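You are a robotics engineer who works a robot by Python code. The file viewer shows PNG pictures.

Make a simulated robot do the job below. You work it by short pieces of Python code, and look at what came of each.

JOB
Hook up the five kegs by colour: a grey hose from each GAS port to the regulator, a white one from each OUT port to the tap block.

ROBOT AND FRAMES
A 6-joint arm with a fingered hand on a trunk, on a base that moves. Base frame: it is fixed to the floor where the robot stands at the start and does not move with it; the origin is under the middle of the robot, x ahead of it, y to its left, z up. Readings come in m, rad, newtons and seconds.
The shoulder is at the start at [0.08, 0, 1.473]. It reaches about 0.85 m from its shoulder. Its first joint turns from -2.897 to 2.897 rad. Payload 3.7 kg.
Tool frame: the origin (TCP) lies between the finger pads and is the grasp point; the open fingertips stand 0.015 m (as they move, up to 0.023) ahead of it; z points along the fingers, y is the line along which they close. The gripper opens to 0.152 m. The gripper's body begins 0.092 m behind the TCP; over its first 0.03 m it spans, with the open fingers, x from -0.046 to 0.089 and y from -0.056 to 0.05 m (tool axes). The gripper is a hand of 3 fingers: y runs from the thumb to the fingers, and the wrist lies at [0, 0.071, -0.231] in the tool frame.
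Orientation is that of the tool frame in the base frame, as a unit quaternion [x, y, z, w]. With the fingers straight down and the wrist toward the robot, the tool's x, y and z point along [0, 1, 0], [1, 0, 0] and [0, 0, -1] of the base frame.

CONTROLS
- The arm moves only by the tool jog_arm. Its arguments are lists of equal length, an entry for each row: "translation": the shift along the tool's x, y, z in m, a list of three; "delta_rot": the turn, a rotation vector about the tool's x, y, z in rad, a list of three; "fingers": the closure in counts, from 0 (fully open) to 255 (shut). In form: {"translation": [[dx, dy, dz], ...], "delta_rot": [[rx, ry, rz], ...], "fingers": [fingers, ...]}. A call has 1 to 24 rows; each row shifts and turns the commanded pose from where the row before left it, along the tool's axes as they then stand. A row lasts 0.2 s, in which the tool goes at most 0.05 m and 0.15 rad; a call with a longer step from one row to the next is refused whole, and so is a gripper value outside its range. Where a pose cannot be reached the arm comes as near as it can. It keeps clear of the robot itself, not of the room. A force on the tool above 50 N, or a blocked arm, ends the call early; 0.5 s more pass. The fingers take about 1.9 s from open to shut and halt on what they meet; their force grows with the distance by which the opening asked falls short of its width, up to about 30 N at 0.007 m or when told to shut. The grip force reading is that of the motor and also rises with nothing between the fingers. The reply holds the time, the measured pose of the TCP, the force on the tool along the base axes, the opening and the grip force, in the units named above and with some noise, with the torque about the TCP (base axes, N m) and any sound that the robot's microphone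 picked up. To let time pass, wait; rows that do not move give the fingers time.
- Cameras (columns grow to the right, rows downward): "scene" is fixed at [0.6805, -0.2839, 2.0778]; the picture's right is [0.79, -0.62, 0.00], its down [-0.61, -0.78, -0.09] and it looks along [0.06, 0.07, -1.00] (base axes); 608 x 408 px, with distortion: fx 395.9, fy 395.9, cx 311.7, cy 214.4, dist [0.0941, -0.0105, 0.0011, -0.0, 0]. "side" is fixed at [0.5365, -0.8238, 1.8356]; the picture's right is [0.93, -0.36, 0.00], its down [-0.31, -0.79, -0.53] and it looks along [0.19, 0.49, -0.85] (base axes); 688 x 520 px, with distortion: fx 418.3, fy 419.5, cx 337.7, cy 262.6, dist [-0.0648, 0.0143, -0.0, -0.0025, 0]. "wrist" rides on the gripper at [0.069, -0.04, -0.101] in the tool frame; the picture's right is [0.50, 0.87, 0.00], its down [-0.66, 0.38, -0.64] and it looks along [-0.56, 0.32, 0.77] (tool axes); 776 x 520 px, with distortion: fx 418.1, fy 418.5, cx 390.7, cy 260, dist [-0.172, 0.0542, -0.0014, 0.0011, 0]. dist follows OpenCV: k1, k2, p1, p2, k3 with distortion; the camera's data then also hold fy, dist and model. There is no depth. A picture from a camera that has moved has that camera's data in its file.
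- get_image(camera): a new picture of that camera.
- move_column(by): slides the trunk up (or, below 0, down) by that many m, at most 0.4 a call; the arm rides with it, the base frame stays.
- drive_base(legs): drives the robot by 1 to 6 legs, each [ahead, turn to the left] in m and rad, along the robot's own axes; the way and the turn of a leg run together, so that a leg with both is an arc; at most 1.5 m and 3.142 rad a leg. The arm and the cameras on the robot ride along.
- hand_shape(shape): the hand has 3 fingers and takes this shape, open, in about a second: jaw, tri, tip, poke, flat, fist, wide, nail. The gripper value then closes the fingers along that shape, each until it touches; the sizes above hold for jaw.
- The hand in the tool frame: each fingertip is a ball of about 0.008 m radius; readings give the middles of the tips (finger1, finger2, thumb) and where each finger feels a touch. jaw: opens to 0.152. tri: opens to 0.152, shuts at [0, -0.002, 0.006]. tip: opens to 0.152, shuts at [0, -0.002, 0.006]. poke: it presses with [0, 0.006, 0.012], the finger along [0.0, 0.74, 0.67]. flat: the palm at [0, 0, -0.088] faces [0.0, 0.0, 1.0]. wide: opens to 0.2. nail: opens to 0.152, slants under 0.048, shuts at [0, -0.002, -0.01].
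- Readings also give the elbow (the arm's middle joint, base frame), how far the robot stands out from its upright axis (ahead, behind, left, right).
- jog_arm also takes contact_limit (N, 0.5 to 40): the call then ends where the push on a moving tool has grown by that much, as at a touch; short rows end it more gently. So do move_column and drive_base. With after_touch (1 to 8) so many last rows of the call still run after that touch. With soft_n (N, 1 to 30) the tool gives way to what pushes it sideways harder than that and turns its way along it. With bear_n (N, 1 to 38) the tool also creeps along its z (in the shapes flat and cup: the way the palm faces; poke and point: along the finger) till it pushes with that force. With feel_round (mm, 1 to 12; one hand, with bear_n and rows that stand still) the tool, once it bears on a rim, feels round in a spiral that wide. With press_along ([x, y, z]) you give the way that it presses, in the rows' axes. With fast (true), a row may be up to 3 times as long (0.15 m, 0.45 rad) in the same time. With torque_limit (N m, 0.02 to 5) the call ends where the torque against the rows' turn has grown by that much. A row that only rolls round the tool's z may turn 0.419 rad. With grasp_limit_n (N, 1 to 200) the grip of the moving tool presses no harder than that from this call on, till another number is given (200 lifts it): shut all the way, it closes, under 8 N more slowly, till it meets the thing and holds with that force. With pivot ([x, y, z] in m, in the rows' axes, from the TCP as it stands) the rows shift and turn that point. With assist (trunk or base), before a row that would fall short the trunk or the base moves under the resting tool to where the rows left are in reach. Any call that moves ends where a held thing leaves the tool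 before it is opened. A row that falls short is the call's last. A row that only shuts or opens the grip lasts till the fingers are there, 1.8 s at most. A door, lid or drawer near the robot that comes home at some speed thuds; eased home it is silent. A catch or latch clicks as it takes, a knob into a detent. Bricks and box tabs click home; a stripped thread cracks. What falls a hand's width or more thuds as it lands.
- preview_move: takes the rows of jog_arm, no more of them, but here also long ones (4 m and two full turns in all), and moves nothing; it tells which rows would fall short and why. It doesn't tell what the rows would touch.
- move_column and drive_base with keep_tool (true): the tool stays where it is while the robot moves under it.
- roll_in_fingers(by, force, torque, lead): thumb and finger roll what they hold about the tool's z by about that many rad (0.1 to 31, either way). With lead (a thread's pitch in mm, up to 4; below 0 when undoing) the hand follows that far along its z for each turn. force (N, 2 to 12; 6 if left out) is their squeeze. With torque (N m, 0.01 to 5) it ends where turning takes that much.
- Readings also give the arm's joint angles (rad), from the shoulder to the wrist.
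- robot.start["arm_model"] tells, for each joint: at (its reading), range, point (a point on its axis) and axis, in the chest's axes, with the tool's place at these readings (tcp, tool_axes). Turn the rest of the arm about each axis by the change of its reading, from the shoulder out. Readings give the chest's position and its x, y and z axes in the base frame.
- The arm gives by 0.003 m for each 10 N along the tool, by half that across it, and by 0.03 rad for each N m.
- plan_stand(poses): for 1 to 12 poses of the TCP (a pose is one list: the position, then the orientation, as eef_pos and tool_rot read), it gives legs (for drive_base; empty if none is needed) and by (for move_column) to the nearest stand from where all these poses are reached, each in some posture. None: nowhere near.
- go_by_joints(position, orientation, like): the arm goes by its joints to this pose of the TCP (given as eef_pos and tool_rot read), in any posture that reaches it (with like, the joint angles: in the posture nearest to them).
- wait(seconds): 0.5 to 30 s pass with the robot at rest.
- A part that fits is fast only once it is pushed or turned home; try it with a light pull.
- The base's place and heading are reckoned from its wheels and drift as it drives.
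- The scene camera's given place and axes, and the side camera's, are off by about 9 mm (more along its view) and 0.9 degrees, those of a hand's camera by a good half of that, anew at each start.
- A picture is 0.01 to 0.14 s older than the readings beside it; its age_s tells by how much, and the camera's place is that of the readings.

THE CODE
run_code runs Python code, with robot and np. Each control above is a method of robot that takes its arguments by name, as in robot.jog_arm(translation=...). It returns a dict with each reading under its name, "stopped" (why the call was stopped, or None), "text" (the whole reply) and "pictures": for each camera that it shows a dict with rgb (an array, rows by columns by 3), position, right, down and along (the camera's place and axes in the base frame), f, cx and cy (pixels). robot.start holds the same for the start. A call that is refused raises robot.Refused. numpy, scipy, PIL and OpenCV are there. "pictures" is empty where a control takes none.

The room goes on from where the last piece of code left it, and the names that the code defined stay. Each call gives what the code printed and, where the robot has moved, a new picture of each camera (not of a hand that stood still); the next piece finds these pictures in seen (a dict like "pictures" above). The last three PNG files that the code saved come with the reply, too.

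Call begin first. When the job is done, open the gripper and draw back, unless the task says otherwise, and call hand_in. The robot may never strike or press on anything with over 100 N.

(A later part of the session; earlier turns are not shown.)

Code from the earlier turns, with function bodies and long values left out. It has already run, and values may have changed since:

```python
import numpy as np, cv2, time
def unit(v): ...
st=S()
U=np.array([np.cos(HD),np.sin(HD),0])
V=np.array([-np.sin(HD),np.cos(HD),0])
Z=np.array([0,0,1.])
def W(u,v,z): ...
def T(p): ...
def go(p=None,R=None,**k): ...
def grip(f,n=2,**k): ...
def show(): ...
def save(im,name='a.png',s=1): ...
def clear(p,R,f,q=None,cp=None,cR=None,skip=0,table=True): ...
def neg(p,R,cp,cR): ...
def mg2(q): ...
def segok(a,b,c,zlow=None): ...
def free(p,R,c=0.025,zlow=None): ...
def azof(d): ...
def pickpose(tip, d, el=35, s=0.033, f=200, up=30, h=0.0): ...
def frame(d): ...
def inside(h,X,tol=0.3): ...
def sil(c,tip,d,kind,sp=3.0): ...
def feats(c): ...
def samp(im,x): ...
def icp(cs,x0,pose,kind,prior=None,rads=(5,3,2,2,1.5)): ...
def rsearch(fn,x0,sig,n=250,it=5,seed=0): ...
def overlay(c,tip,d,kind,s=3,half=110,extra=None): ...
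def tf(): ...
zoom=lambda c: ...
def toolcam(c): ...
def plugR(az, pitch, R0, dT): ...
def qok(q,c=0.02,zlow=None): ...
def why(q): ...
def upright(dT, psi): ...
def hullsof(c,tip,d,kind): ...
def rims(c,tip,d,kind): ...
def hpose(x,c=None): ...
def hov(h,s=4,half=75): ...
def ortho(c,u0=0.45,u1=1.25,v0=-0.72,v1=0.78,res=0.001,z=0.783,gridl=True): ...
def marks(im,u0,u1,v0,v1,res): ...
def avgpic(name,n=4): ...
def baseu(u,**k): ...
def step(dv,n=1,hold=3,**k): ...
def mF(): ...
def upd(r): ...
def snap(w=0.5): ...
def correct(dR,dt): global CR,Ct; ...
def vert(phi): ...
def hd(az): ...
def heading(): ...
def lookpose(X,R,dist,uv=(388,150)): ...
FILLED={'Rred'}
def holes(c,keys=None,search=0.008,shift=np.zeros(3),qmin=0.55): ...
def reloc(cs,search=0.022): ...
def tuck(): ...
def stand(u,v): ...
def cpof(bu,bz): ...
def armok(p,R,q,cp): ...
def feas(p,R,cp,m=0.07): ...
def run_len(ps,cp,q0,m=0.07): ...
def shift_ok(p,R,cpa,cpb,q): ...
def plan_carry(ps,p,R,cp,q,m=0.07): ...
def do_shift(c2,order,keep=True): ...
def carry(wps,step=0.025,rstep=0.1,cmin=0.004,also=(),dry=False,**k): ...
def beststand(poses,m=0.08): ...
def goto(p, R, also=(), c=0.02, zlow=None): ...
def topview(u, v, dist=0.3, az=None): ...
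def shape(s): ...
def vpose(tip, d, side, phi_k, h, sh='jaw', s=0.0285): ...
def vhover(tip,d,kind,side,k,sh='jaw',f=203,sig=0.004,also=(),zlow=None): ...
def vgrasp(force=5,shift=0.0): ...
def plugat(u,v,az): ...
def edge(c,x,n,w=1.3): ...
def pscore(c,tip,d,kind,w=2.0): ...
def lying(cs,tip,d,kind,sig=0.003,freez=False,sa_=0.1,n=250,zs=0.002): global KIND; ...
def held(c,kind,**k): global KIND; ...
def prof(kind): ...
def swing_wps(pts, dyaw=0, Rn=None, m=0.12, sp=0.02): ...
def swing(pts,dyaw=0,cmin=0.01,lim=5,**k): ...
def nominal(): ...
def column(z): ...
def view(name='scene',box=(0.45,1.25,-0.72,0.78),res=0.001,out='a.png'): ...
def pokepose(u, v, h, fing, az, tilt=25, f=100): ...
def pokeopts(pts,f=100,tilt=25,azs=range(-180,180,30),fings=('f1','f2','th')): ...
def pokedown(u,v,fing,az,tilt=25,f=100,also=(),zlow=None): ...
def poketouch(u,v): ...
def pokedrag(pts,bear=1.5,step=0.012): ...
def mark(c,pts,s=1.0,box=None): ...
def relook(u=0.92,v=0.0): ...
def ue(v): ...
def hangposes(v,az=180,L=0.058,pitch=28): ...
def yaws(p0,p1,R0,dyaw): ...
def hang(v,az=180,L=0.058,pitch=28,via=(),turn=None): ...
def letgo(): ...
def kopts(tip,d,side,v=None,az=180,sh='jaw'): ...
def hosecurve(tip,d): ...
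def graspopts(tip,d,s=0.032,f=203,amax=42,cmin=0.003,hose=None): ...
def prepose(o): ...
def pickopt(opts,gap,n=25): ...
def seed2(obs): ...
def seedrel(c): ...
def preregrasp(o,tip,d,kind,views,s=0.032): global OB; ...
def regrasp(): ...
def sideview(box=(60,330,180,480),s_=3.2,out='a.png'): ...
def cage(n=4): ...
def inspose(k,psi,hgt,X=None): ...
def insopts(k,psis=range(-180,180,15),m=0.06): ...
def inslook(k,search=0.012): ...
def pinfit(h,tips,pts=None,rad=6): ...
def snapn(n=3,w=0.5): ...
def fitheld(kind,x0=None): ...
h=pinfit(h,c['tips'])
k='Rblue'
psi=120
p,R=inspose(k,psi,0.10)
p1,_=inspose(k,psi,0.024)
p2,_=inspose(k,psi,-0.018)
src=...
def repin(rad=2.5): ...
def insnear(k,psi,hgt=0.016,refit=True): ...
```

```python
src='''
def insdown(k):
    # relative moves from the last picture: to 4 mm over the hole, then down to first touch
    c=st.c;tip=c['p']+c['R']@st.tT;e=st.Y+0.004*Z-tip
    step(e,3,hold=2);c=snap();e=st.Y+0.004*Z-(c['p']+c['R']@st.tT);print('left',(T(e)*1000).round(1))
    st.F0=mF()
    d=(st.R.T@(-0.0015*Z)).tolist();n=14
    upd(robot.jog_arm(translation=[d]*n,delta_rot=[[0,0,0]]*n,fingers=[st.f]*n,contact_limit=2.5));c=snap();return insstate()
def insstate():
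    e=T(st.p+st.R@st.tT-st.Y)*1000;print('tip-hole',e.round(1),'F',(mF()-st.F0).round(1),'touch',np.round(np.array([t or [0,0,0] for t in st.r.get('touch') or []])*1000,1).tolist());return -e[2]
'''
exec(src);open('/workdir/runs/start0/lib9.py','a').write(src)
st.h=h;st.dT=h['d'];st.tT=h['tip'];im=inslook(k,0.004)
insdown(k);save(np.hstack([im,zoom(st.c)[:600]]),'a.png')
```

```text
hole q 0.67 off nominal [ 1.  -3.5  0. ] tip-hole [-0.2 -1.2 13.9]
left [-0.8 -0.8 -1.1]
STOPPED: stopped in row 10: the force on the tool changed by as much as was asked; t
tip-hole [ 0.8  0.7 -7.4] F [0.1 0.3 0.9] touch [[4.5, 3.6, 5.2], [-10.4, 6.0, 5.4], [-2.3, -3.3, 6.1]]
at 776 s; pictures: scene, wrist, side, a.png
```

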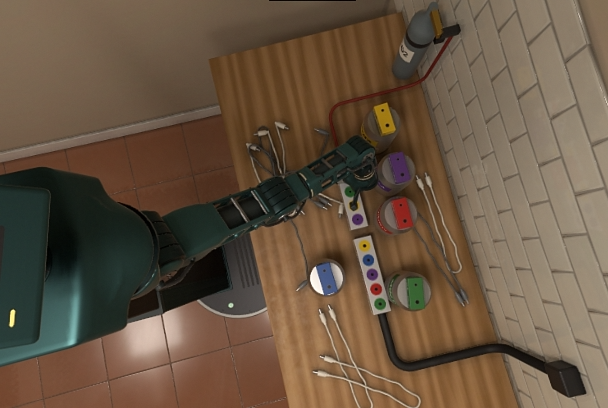

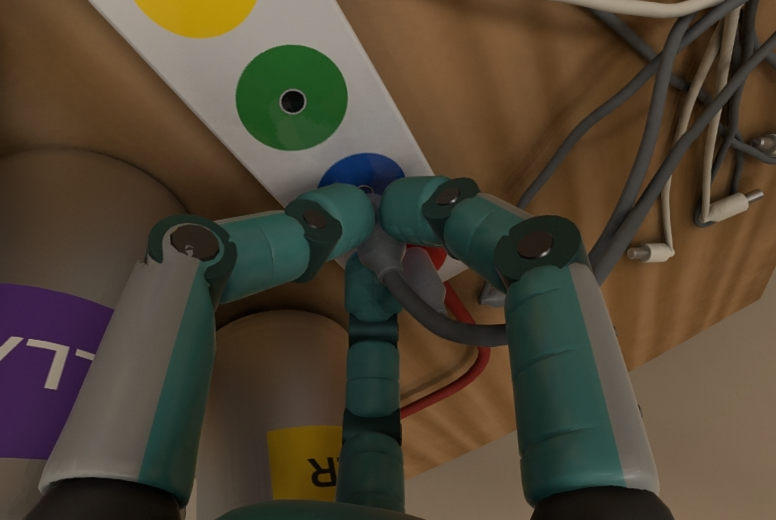

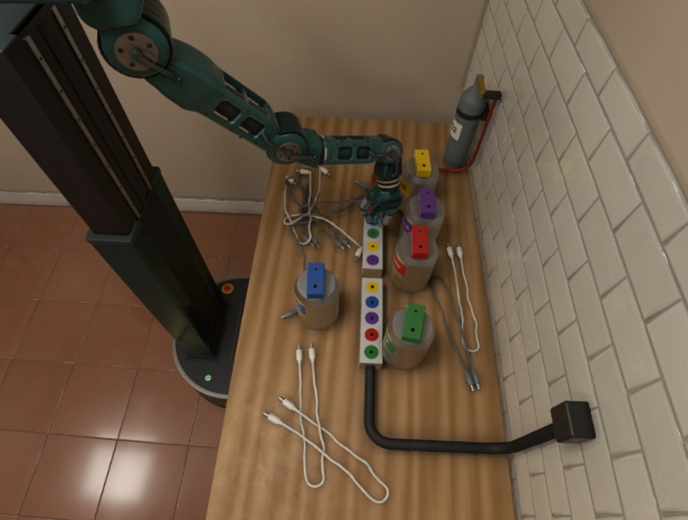

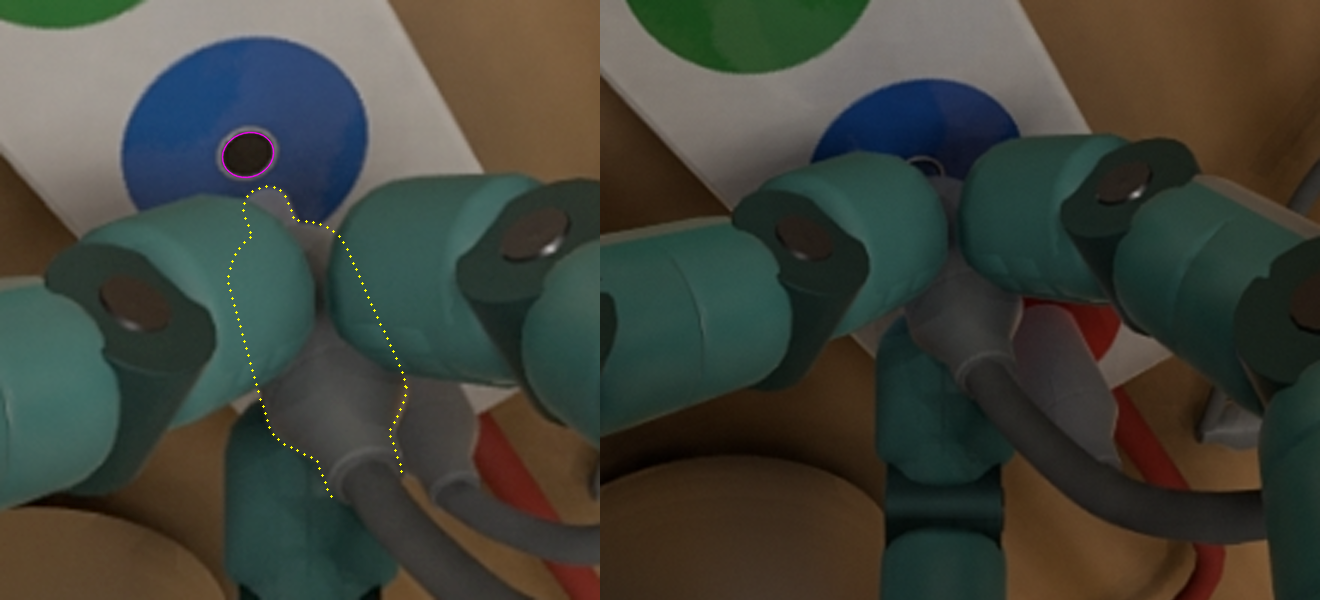

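```python
src='''
def inspush(fmax=15,dmax=21,n=14):
    st.heard=''
    for i in range(n):
        F=mF()-st.F0;lat=np.clip(0.00010*F[:2]*(np.abs(F[:2])>0.8),-0.0006,0.0006)
        step(W(lat[0],lat[1],-0.0015));F=mF()-st.F0;e=T(st.p+st.R@st.tT-st.Y)*1000;print('  depth %.1f F'%-e[2],F.round(1),'open',st.r['opening'])
        if F[2]>fmax or -e[2]>dmax or ('snap' in st.heard and F[2]>fmax-3): break
    return 'snap' in st.heard
def unload(target=0.0,n=8):
    for i in range(n):
        F=mF()-st.F0;dz=F[2]-target
        if abs(dz)<1.0 and np.hypot(*F[:2])<1.5: break
        step(W(*np.clip(0.0001*F[:2],-0.0006,0.0006),float(np.clip(0.0003*dz,-0.002,0.002))))
    F=mF()-st.F0;e=T(st.p+st.R@st.tT-st.Y)*1000;print('  unload depth %.1f F'%-e[2],F.round(1));return F[2],-e[2]
'''
exec(src);open('/workdir/runs/start0/lib9.py','a').write(src)
grip(255,3,grasp_limit_n=13);print(inspush());c=snap();insstate();save(zoom(c),'a.png')
```

```text
depth 7.0 F [-0.2 -0.   2.8] open 0.0101
  depth 8.1 F [-0.4  0.1  5. ] open 0.0103
  depth 10.4 F [0.2 0.9 3.9] open 0.0103
  depth 11.0 F [0.4 0.3 3.7] open 0.0103
  depth 12.2 F [0.1 1.1 5.7] open 0.0104
  depth 12.7 F [0.1 0.4 6.5] open 0.0105
  depth 12.7 F [-1.   1.2  9.5] open 0.0107
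  depth 14.5 F [-1.   0.1 11.3] open 0.0107
  depth 14.8 F [-1.2  0.9 12.7] open 0.0106
  depth 17.0 F [-1.7  0.8 15.9] open 0.011
False
tip-hole [  1.8   0.4 -16.4] F [-1.9  1.2 15.5] touch [[4.8, 4.5, 4.2], [-11.0, 5.7, 5.6], [-1.0, -2.5, 4.9]]
at 788 s; pictures: scene, wrist, side, a.png
```

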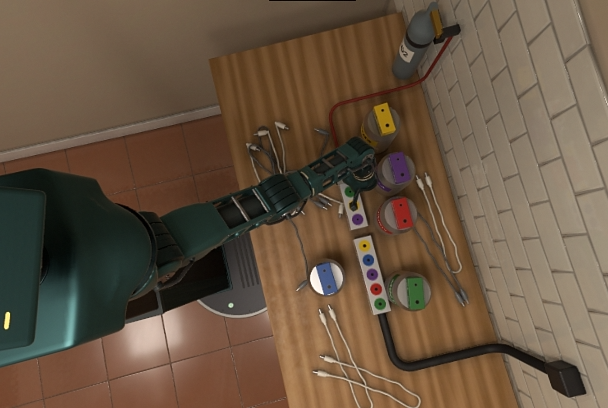

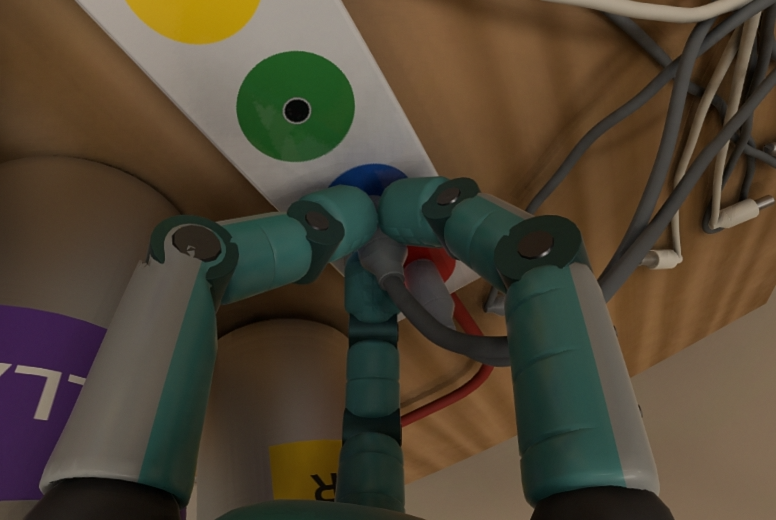

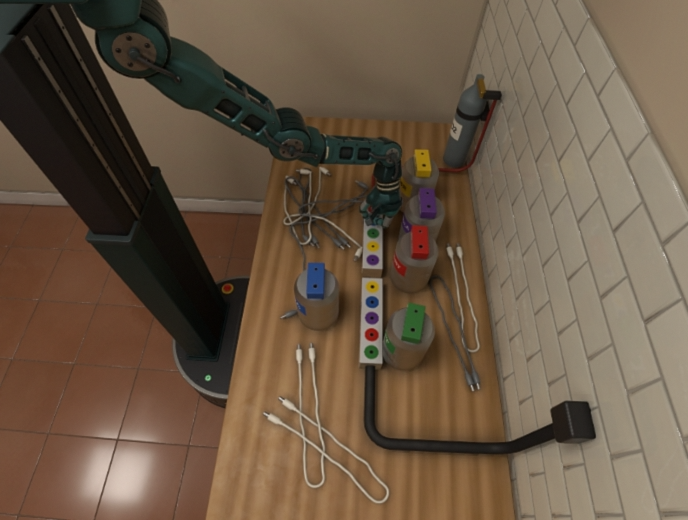

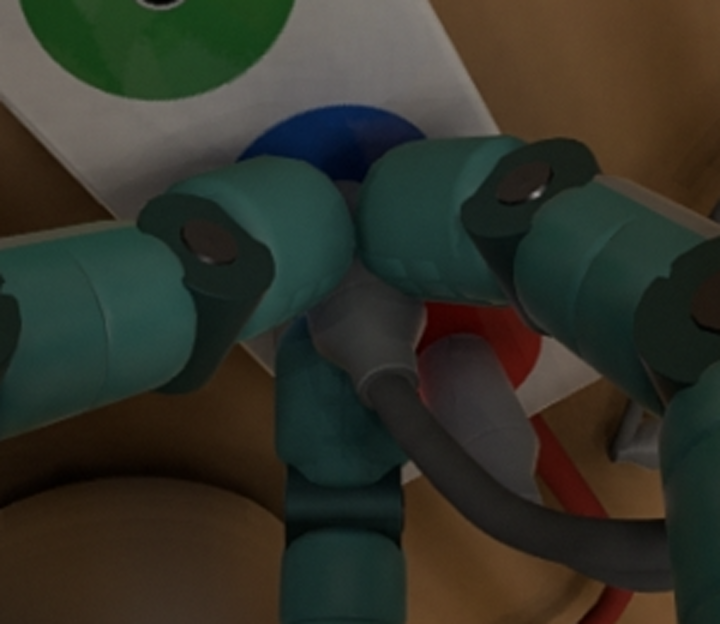

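```python
grip(255,3,grasp_limit_n=20);print(inspush(21,23,5));c=snap();insstate();save(zoom(c),'a.png');print(st.r['text'])
```

```text
>> heard: snap
  depth 18.6 F [-1.3  1.  11.6] open 0.0113
  depth 20.0 F [-0.9  0.8 12.5] open 0.0112
  depth 20.2 F [-1.3  0.2 15.2] open 0.0116
  depth 20.4 F [-2.   0.3 19.9] open 0.0117
True
tip-hole [  1.4   1.1 -20.7] F [-2.3  0.2 20.3] touch [[4.1, 3.9, 3.5], [-11.5, 6.1, 4.9], [-0.3, -1.4, 4.3]]
time: 794.6
eef_pos: [0.9188, -0.1604, 0.8513]
tool_rot: [-0.052, 0.99, 0.124, -0.04]
wrist_force: [-1.5, 1.4, 19.0]
mean force: [-1.92, 1.35, 19.64]
wrist_torque: [0.07, -0.05, 0.0]
opening: 0.0116
grip_force: 20.1
shape: jaw
fingertips: [[0.0087, 0.0051, 0.0034], [-0.0154, 0.0087, 0.006], [-0.0001, -0.007, 0.0026]]
touch: [[0.0041, 0.0039, 0.0035], [-0.0115, 0.0061, 0.0049], [-0.0003, -0.0014, 0.0043]]
joint angles: [-0.354, 0.611, 0.0, 0.609, -0.476, -1.227, -1.63]
elbow: [0.7057, -0.1262, 1.213]
trunk travel left (down, up): [-0.833, 0.007]
robot x, y, heading: [0.4063, -0.0749, -0.447]
stands out: [0.572, 0.268, 0.304, 0.304]
chest position: [0.4035, -0.0696, 1.4724]
chest axes: [[0.901, -0.4337, 0.0026], [0.4337, 0.9011, 0.0006], [-0.0026, 0.0006, 1.0]]
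at 795 s; pictures: scene, wrist, side, a.png
```

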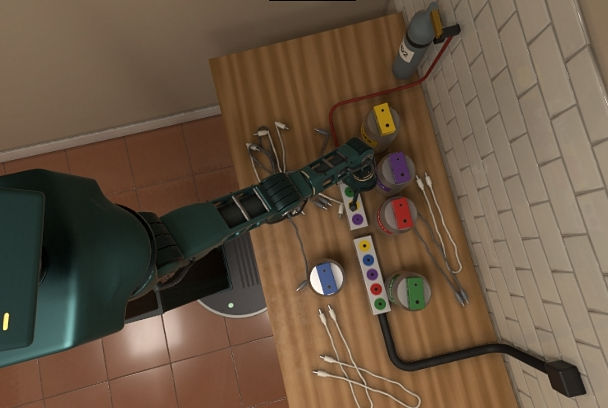

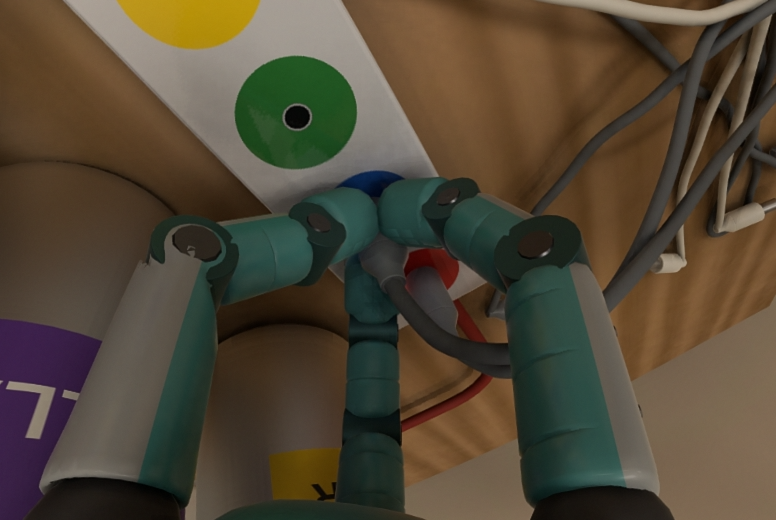

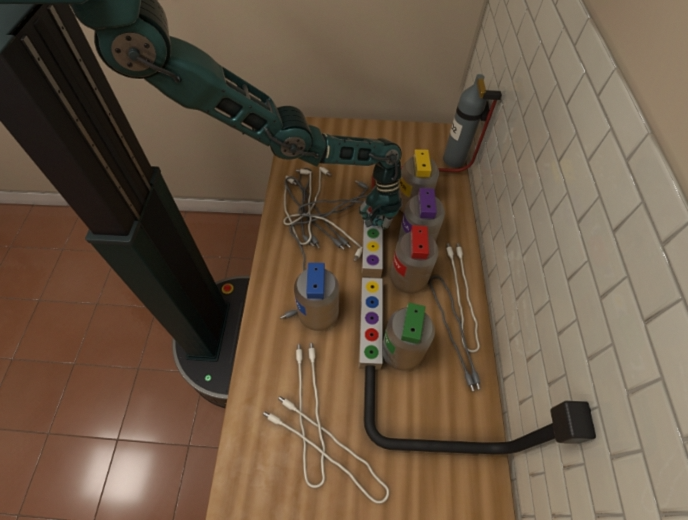

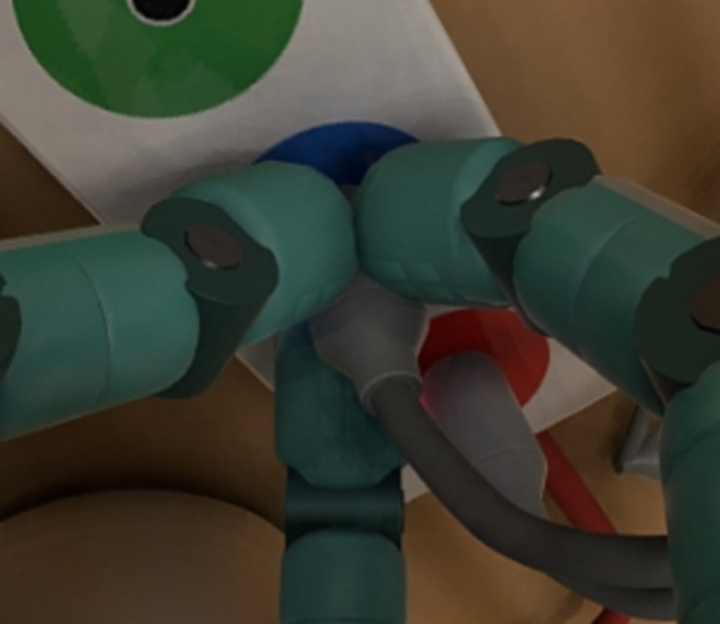

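```python
src='''
def insleave(k,f=205,up=0.11):
    a=unload(0);b=unload(-3.2,5);ok=b[0]<-2 and a[1]-b[1]<4;unload(0,4)
    grip(f,3,grasp_limit_n=200);z=st.R[:,2];go(st.p+0.035*unit(Z-z),step=0.008,contact_limit=4);go(st.p+(up-0.035)*unit(Z-z),step=0.015,contact_limit=4)
    if ok: FILLED.add(k)
    print('pull test ok' if ok else 'PULL TEST FAILED',sorted(FILLED));return snap()
'''
exec(src);open('/workdir/runs/start0/lib9.py','a').write(src)
c=insleave(k);show()
```

```text
unload depth 18.7 F [ 0.7 -0.4 -1.5]
  unload depth 18.4 F [ 1.  1. -4.]
  unload depth 18.6 F [ 0.3  0.4 -0.6]
pull test ok ['Rblue', 'Rred']
uvz [0.9111 0.2204 0.9623] z-axis [-0.1915  0.1771 -0.9654] y-axis [-0.4843  0.8384  0.2499] q [-0.33   0.517  1.22  -0.452 -1.686 -1.885] F [0.2, -0.5, 0.1] open 0.0293 gf 0.1 chest [0.3993 0.0985 1.4726]
at 816 s; pictures: scene, wrist, side
```

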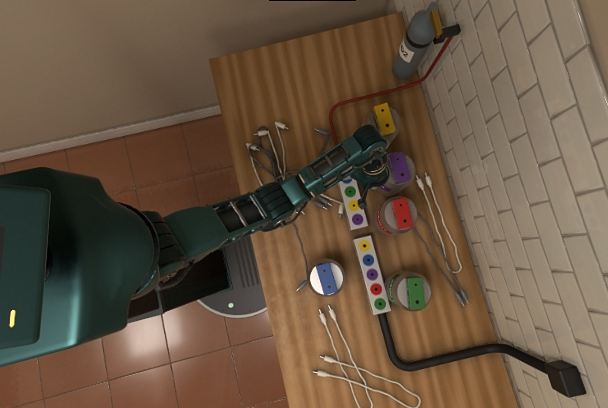

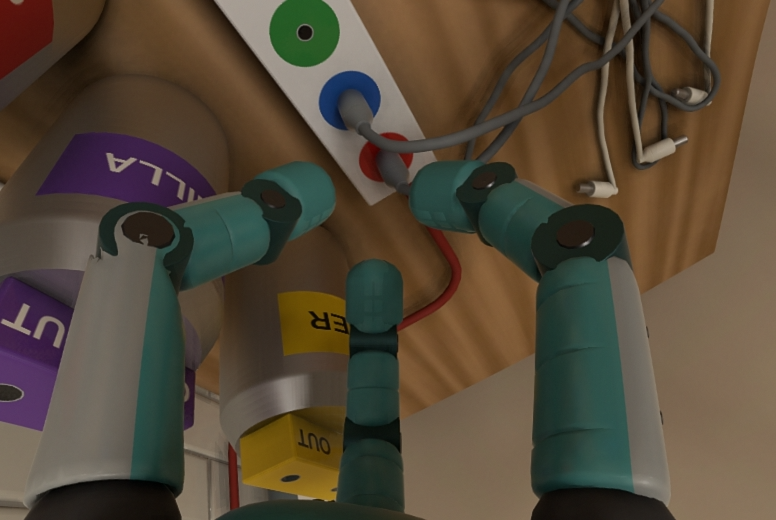

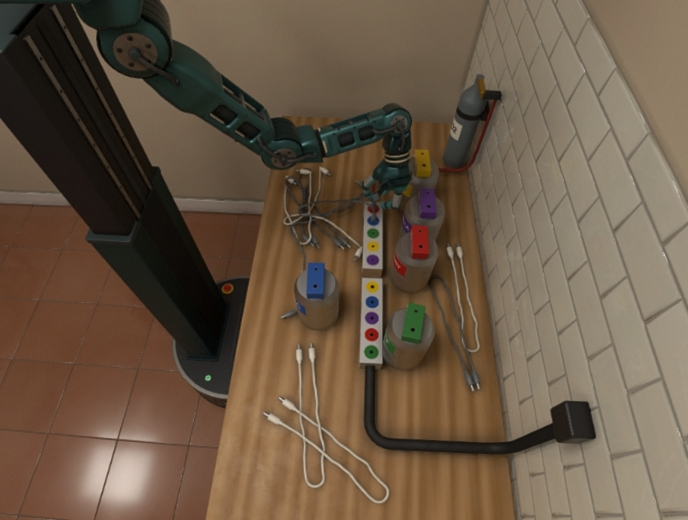

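```python
go(st.p+0.06*Z-0.06*U,step=0.02)
grip(0,3)
c=topview(0.72,0.27,0.36);cT=c
save(ortho(c,0.5,0.98,-0.12,0.6,0.0006),'a.png');show()
```

```text
uvz [0.6892 0.2666 1.0129] z-axis [ 0.4271 -0.5546 -0.7141] y-axis [-0.8886 -0.1114 -0.4449] q [-1.426 -0.016  1.777 -1.344 -1.822 -2.299] F [0.7, 0.5, 0.6] open 0.1504 gf 0.0 chest [0.3984 0.0981 1.4727]
at 823 s; pictures: scene, wrist, side, a.png
```

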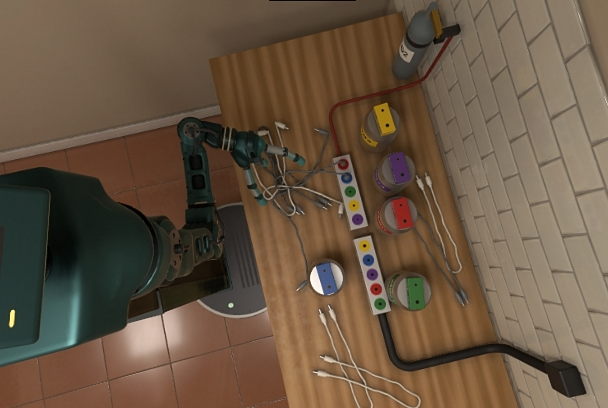

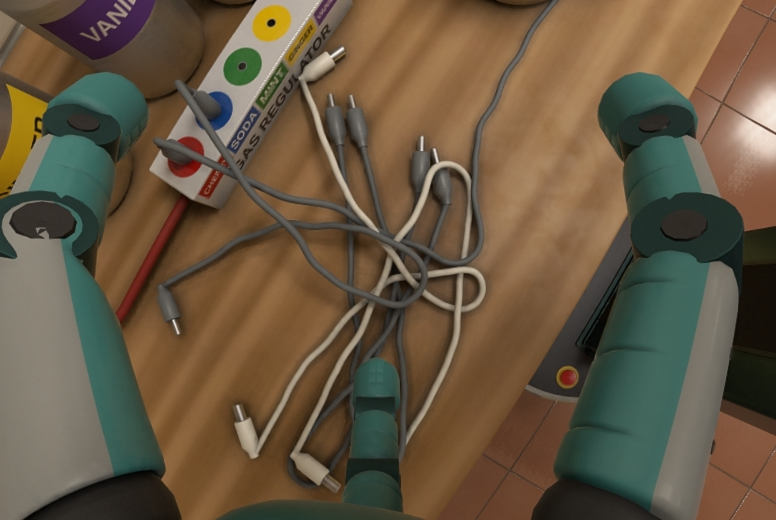

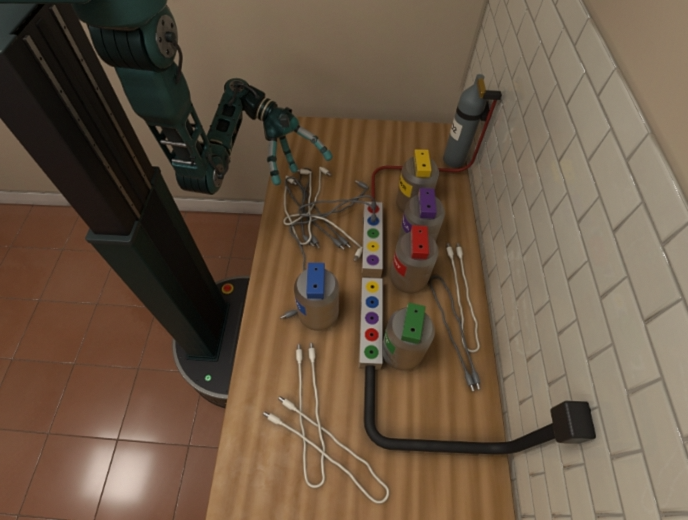

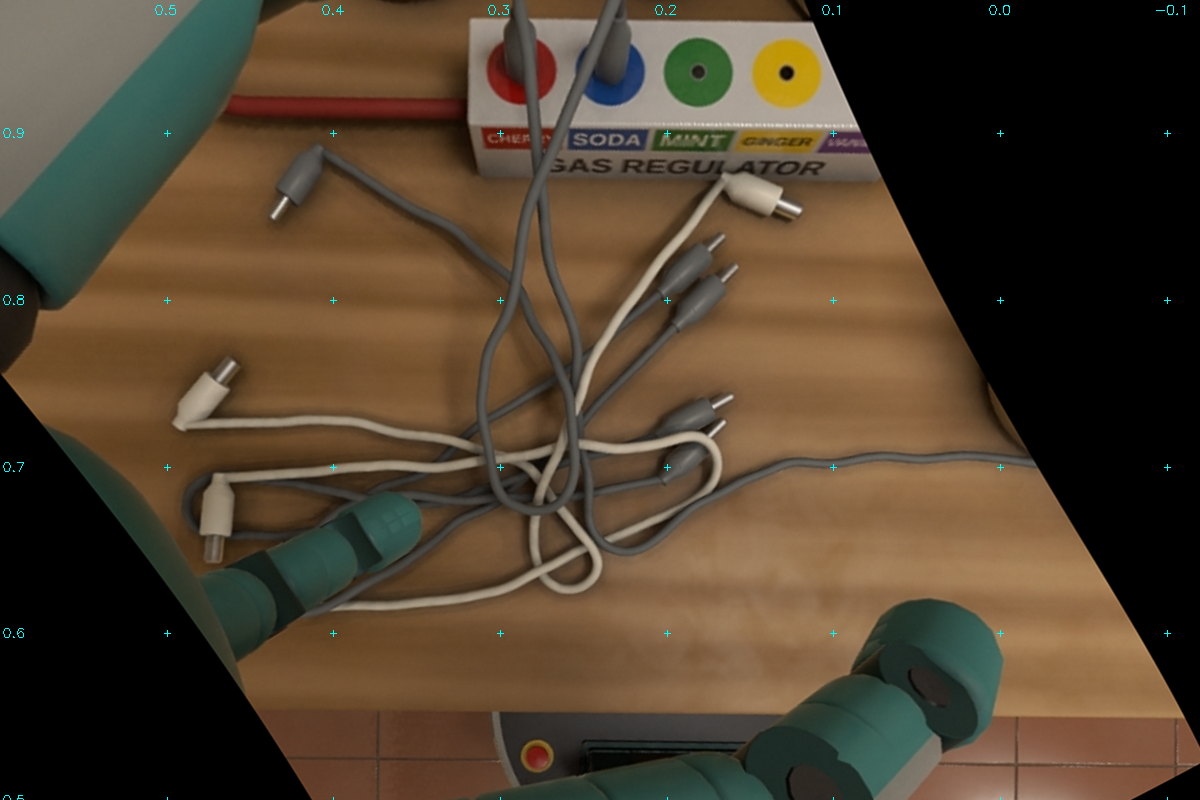

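```python
def synth(gap,tilt,s=0.033):
    g=np.array([np.cos(np.radians(gap)),np.sin(np.radians(gap)),0]);d=unit(np.array([0,0,1.])-np.tan(np.radians(tilt))*g);return d,np.array([0,0,0.005])+s*d,g
sv=(st.dT,st.tT)
for k in ['Rgreen','Ryellow','Rpurple','Tyellow','Tblue','Tpurple','Tred','Tgreen']:
  for gap in (90,210):
    st.dT,st.tT,g=synth(gap,16);out=[]
    for psi in range(-180,180,15):
        p,R=inspose(k,psi,-0.018);cl=clear(p,R,222,skip=1)
        if cl[0]<0.001: continue
        cps=[cpof(bu,bz) for bu in (0.36,0.44,0.5) for bz in (1.473,1.37)]
        if any(feas(p,R,cp,0.08) is not None and feas(p+0.05*Z,R,cp,0.05) is not None for cp in cps): out.append('%d(%d)'%(round(azof(R@g)/5)*5,cl[0]*1000))
    print(k,gap,'hose az:',' '.join(out))
st.dT,st.tT=sv
print('deep hang')
for gap in (90,210):
  d,t,g=synth(gap,18)
  for haz in (-60,-30,0,30,60):
    R=upright(d,haz+(gap-90));p=W(0.545,0.2,0.57)-R@t
    ok=[(bu,bz) for bu in (0.0,0.08,0.16,0.24) for bz in (1.473,1.37,1.27,1.17,1.07,0.97) if feas(p,R,cpof(bu,bz),0.1) is not None]
    print(gap,haz,round(azof(R@g)),'clr %.3f %s %d'%clear(p,R,203),ok)
```

```text
Rgreen 90 hose az: -90(13) -75(21) -60(21) -45(22) -30(25) 60(21) 75(21) 90(21) 105(21) 120(21) 135(21) 150(17)
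Rgreen 210 hose az: -45(22) -30(25) -15(27) 0(28) 15(27) 30(25) 45(22)
Ryellow 90 hose az: -75(15) -60(21) -45(23) -30(25) -15(27) 0(28) 15(23) 30(17) 45(15) 60(18) 75(21) 90(21) 105(17) 120(6)
Ryellow 210 hose az: -45(23) -30(25) -15(28) 0(28) 15(22) 30(16) 45(15)
Rpurple 90 hose az: -105(1) -60(6) -45(15) -30(25) -15(28) 0(29) 15(20) 30(9) 45(1) 90(4) 105(9) 120(4)
Rpurple 210 hose az: -45(16) -30(26) -15(28) 0(23) 15(19) 30(9) 45(1)
Tyellow 90 hose az: -180(6) -60(15) -45(13) -30(15) -15(22) 0(27) 15(20) 30(20) 45(7) 105(13) 120(15) 135(20) 150(13)
Tyellow 210 hose az: 60(8) 75(2) 90(11) 105(13) 120(16) -60(15) -45(1) 15(20) 30(20)
Tblue 90 hose az: -150(13) -135(18) -120(18) -60(10) 90(17) 105(12) 120(5) 135(5)
Tblue 210 hose az: 120(5) 135(6) -75(16) 0(8) 15(9) 30(18) 45(16)
Tpurple 90 hose az: -75(10) -60(21) 75(4) 90(3)
Tpurple 210 hose az: -90(1) -15(10) 0(8)
Tred 90 hose az: 0(4)
Tred 210 hose az: -30(7) -15(17) 0(8)
Tgreen 90 hose az: 0(8) 15(14) 30(10)
Tgreen 210 hose az: 0(9) 15(18) 30(9)
deep hang
90 -60 -60 clr -0.024 table 21 [(0.0, 1.17), (0.08, 1.27), (0.08, 1.17), (0.16, 1.27), (0.16, 1.17), (0.24, 1.37), (0.24, 1.27), (0.24, 1.17)]
90 -30 -30 clr -0.012 table 22 [(0.0, 1.17), (0.08, 1.27), (0.16, 1.27), (0.24, 1.37), (0.24, 1.27)]
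90 0 0 clr -0.008 table 22 [(0.0, 1.17), (0.08, 1.27), (0.16, 1.27), (0.24, 1.37), (0.24, 1.27)]
90 30 30 clr -0.012 table 22 [(0.0, 1.17), (0.08, 1.27), (0.16, 1.27), (0.24, 1.37), (0.24, 1.27)]
90 60 60 clr -0.024 table 21 [(0.0, 1.17), (0.08, 1.27), (0.16, 1.27), (0.24, 1.37), (0.24, 1.27)]
210 -60 -59 clr -0.023 table 21 [(0.16, 1.27)]
210 -30 -29 clr -0.009 table 21 [(0.0, 1.17), (0.0, 1.07), (0.08, 1.27), (0.08, 1.17), (0.16, 1.27), (0.24, 1.27)]
210 0 1 clr -0.004 table 21 [(0.0, 1.27), (0.0, 1.17), (0.0, 1.07), (0.0, 0.97), (0.08, 1.27), (0.08, 1.17), (0.08, 1.07), (0.08, 0.97), (0.16, 1.27), (0.16, 1.17), (0.16, 1.07), (0.24, 1.37)]
210 30 31 clr -0.010 table 21 [(0.0, 1.27), (0.0, 1.17), (0.0, 1.07), (0.0, 0.97), (0.08, 1.27), (0.08, 1.17), (0.08, 1.07), (0.08, 0.97), (0.16, 1.37), (0.24, 1.37)]
210 60 61 clr -0.024 table 21 [(0.08, 0.97)]
at 823 s; pictures: none, as the robot has not moved
```

```python
R=vert(-180);print(T(st.cp))
go(st.p+0.1*Z,step=0.03)
c=topview(0.70,-0.30,0.36);cT=c
save(ortho(c,0.5,0.98,-0.62,0.06,0.0006),'a.png');show()
```

```text
[0.3984 0.0981 1.4727]
uvz [ 0.6646 -0.3043  1.0122] z-axis [-0.338  -0.4615 -0.8202] y-axis [-0.3057  0.8781 -0.3681] q [ 0.749  0.115  1.731 -0.918 -1.089 -2.656] F [-0.1, 0.3, -0.1] open 0.1504 gf 0.1 chest [0.3984 0.0979 1.4727]
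at 829 s; pictures: scene, wrist, side, a.png
```

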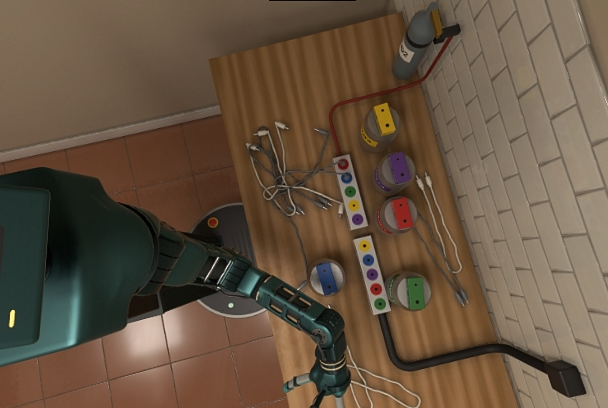

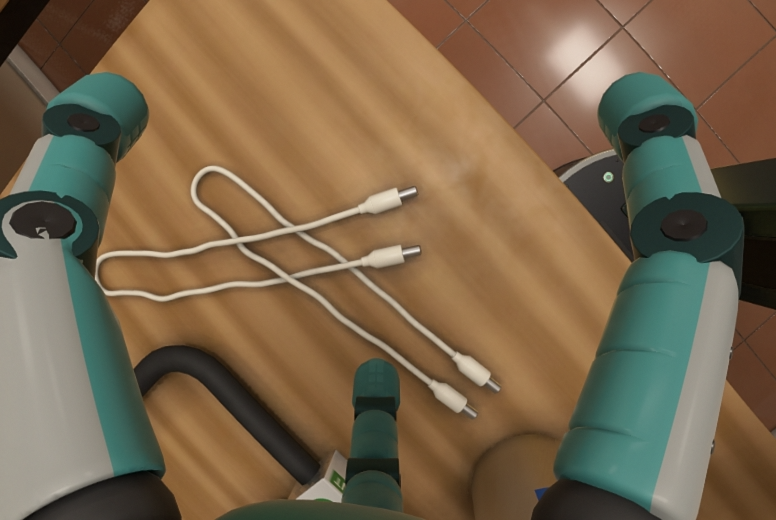

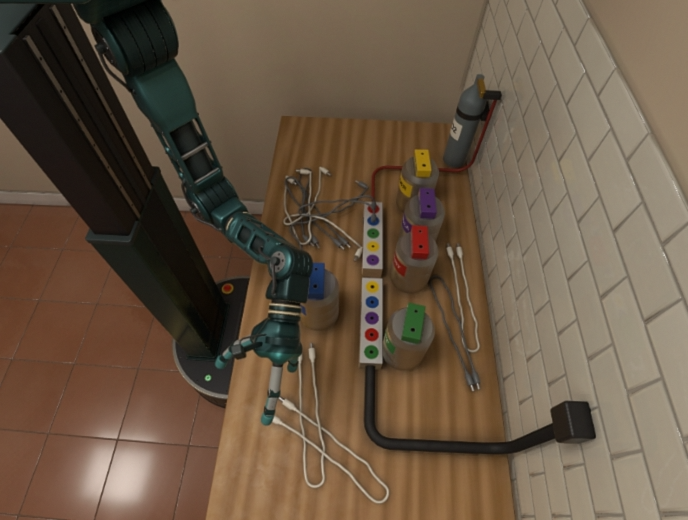

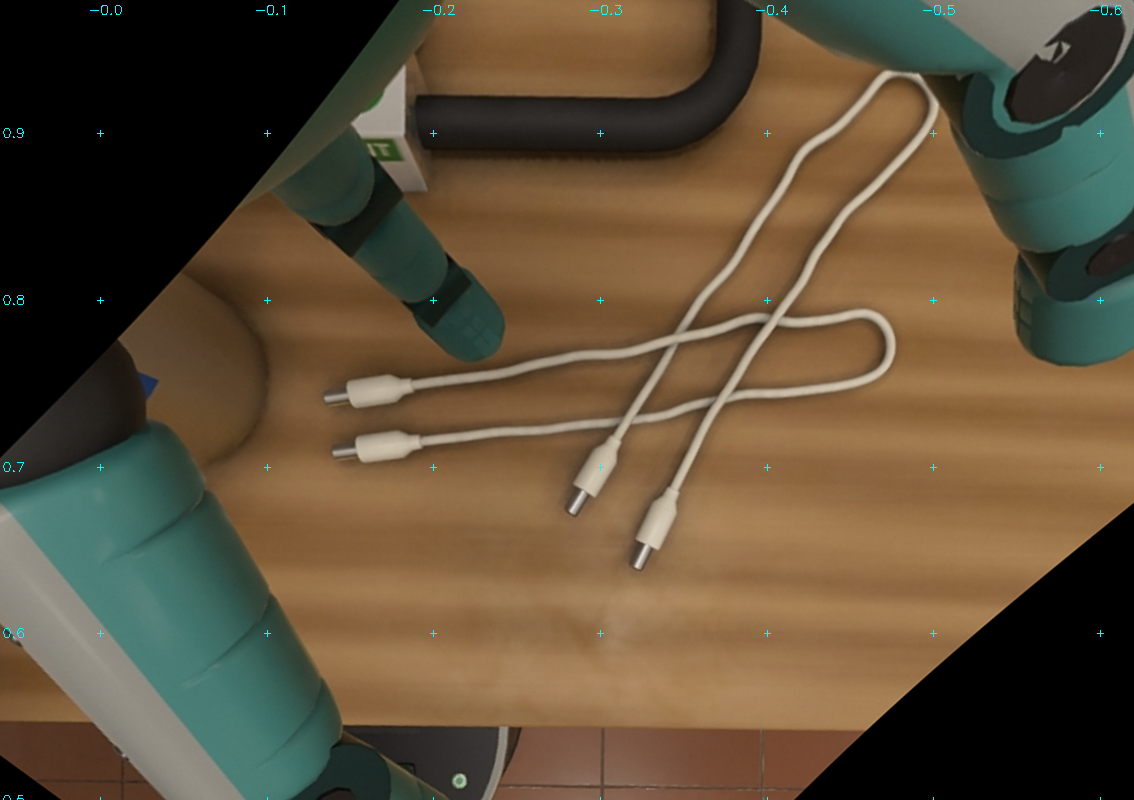

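```python
tip,d=plugat(0.638,-0.322,156)
tip,d=lying(cT,tip,d,'w',sig=0.003)
for side in (1,-1): kopts(tip,d,side,-0.35)
```

```text
fit score 0.92 rms 0.48 n 69 tip [ 0.6398 -0.3216  0.787 ] az 155.1 el 0.0 moved [ 1.8  0.4 -0. ]
side 1 k 0 phi -115 [0.4  0.1  1.42] q7 1.44 clr 0.151 pipe hang [0.16 0.1  1.27] q7 1.55
side 1 k 2 phi 125 [0.47 0.1  1.47] q7 -1.82 clr 0.140 headB hang [0.16 0.1  1.32] q7 -2.52
side -1 k 0 phi 65 [0.5  0.1  1.42] q7 -1.10 clr 0.178 pipe hang [0.4  0.1  1.42] q7 -1.77
side -1 k 1 phi -175 [0.47 0.1  1.47] q7 2.33 clr 0.178 pipe hang [0.32 0.1  1.32] q7 2.19
at 829 s; pictures: none, as the robot has not moved
```

```python
save(vhover(tip,d,'w',1,0),'a.png');show()
```

```text
stand -> [0.441 0.098 1.423]
fit score 0.88 rms 0.19 n 136 tip [ 0.6404 -0.3207  0.787 ] az 155.3 el 0.0 moved [0.6 0.9 0. ]
uvz [ 0.6678 -0.3308  0.8295] z-axis [ 0.0034 -0.0032 -1.    ] y-axis [-0.9963 -0.0853 -0.0031] q [ 1.377  0.468  0.955  0.71  -1.398  1.539] F [0.1, 0.3, -0.4] open 0.0302 gf 0.1 chest [0.4411 0.0982 1.4228]
at 847 s; pictures: scene, wrist, side, a.png
```

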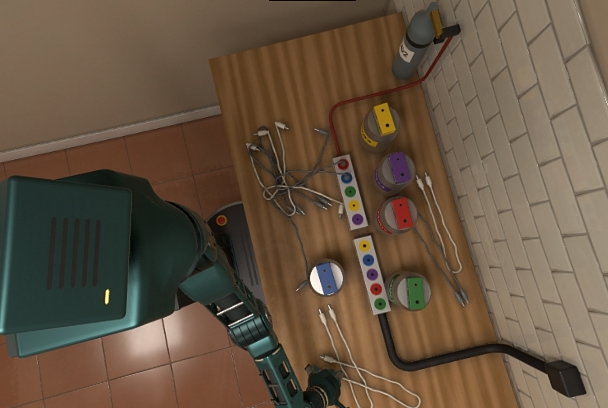

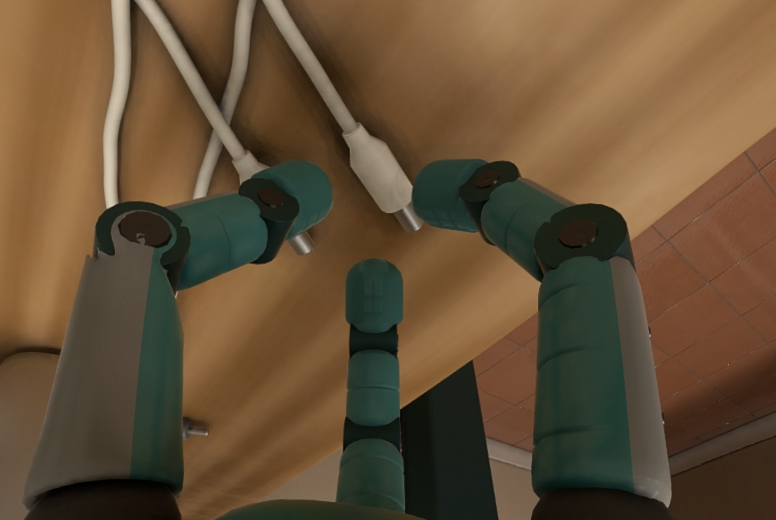

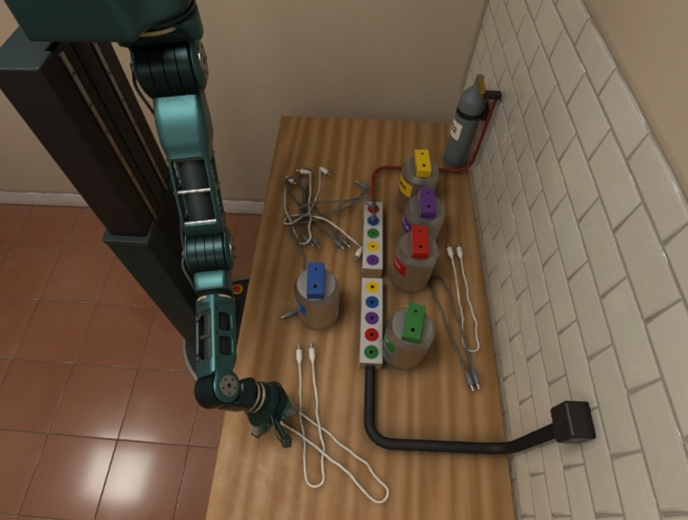

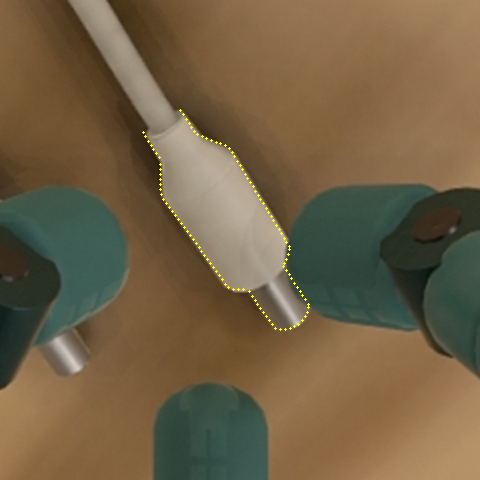

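```python
ok=vgrasp(6);print(ok)
if ok:
    nominal();print(hang(-0.36,az=180,L=0.105,pitch=38));c=snap();show()
```

```text
STOPPED: stopped in row 13: the force on the tool changed by as much as was asked; t
touch height 2.9 [None, [-0.0189, 0.0111, 0.0153], None]
  f 255 r [20.1 17.6 16. ] z [6.  4.7 5.2] open 0.0205 gf 6.6 touch [[0.0117, 0.007, 0.0086], [-0.0103, 0.0106, 0.007], [0.0041, -0.011, 0.007]] F [-0.   0.3  3.2]
  f 255 r [20.1 15.8 15.4] z [6.  5.  4.8] open 0.0196 gf 5.9 touch [[0.012, 0.0069, 0.006], [-0.0086, 0.0097, 0.0071], [0.0037, -0.0112, 0.0057]] F [-0.  -0.3 -0. ]
True
Traceback (most recent call last):
  File "code115", line 3, in <module>
    nominal();print(hang(-0.36,az=180,L=0.105,pitch=38));c=snap();show()
                    ~~~~^^^^^^^^^^^^^^^^^^^^^^^^^^^^^^^
Exception: carry out of reach at 23 of 25: [ 0.455  -0.3555  0.7426] None
at 855 s; pictures: scene, wrist, side
```

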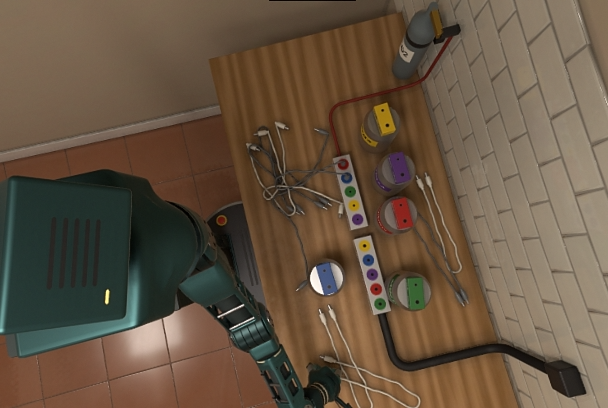

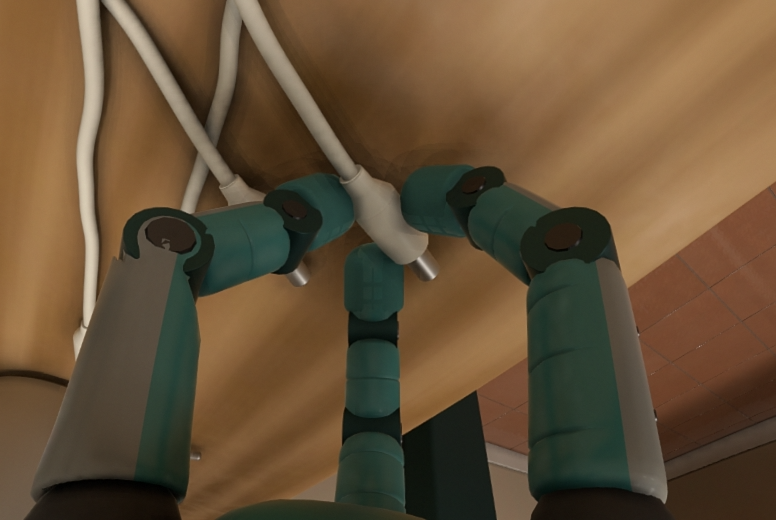

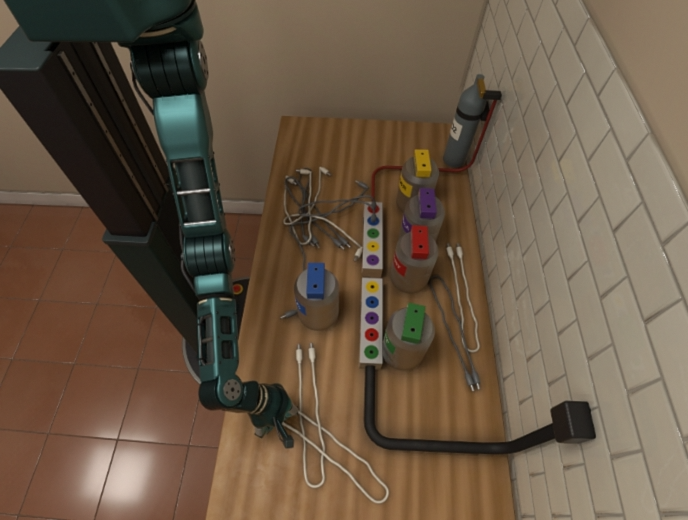

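```python
src='''
BZ=np.array([1.473,1.42,1.37,1.32,1.27,1.22,1.17,1.12]);BU=np.array([0.0,0.04,0.08,0.12,0.16,0.2,0.24,0.28,0.32,0.36,0.4,0.44,0.47,0.5])
def feas(p,R,cp,m=0.07):
    if cp[2]<1.255 and cp@U>0.335: return None
    q=neg(p,R,cp,st.cR)
    return q if mg2(q)>m and armok(p,R,q,cp) else None
'''
exec(src);open('/workdir/runs/start0/lib9.py','a').write(src)
print(hang(-0.35,az=180,L=0.105,pitch=36));c=snap();show()
```

```text
stand -> [0.245 0.103 1.319]
  stand -> [0.121 0.104 1.221]
  f 255 r [18.  15.7 14.5] z [6.9 5.4 5.2] open 0.0193 gf 5.9 touch [[0.012, 0.0062, 0.0079], [-0.0079, 0.0109, 0.008], [0.0047, -0.0108, 0.007]] F [-0.1 -1.  -0.4]
True
uvz [ 0.4554 -0.3469  0.7316] z-axis [ 0.5861 -0.0048 -0.8102] y-axis [-0.7024 -0.5015 -0.5051] q [ 1.407  0.684  0.648  1.229 -1.684  0.967] F [-0.2, 0.0, 0.2] open 0.0189 gf 6.2 chest [0.1212 0.1042 1.2213]
at 877 s; pictures: scene, wrist, side
```

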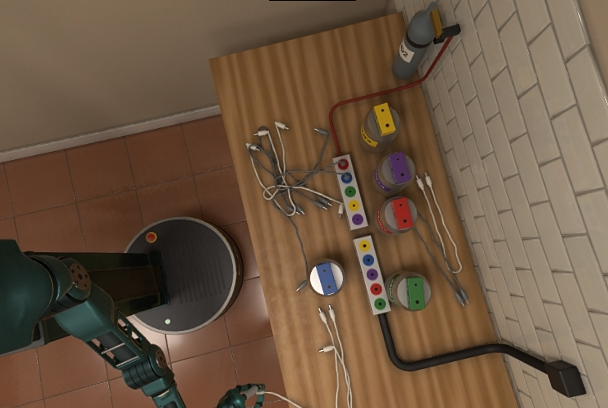

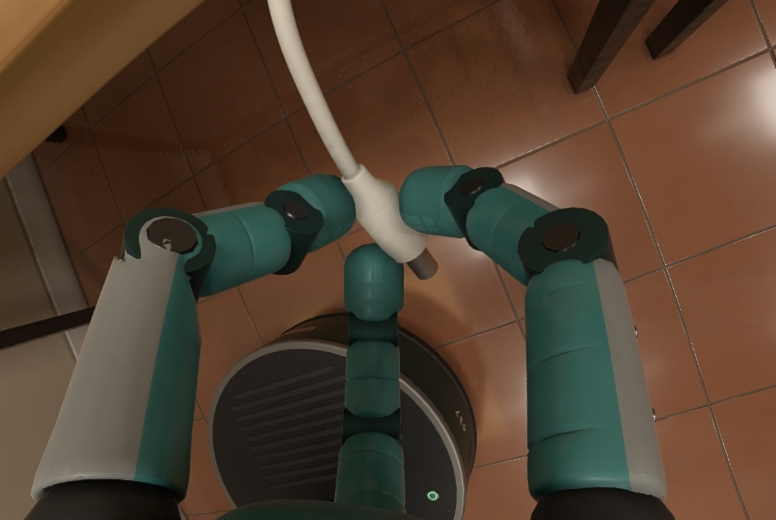

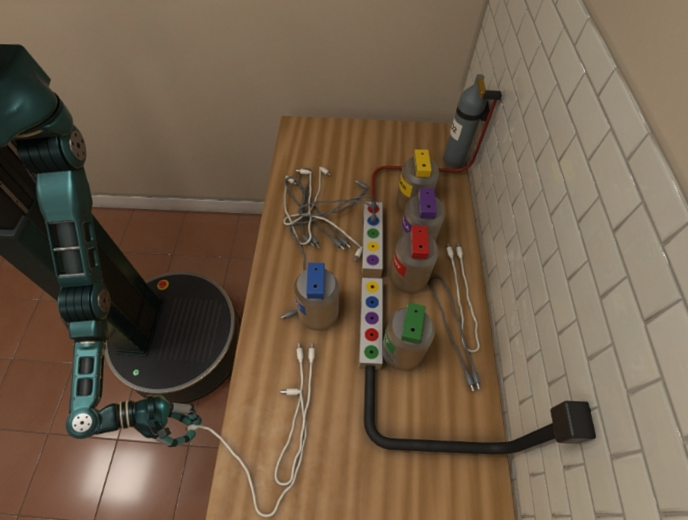

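```python
ims=letgo();t0,d0=seedrel(ims[0])
save(np.hstack([ims[0]['rgb'],ims[1]['rgb']]),'a.png')
```

```text
at 883 s; pictures: scene, wrist, side, a.png
```

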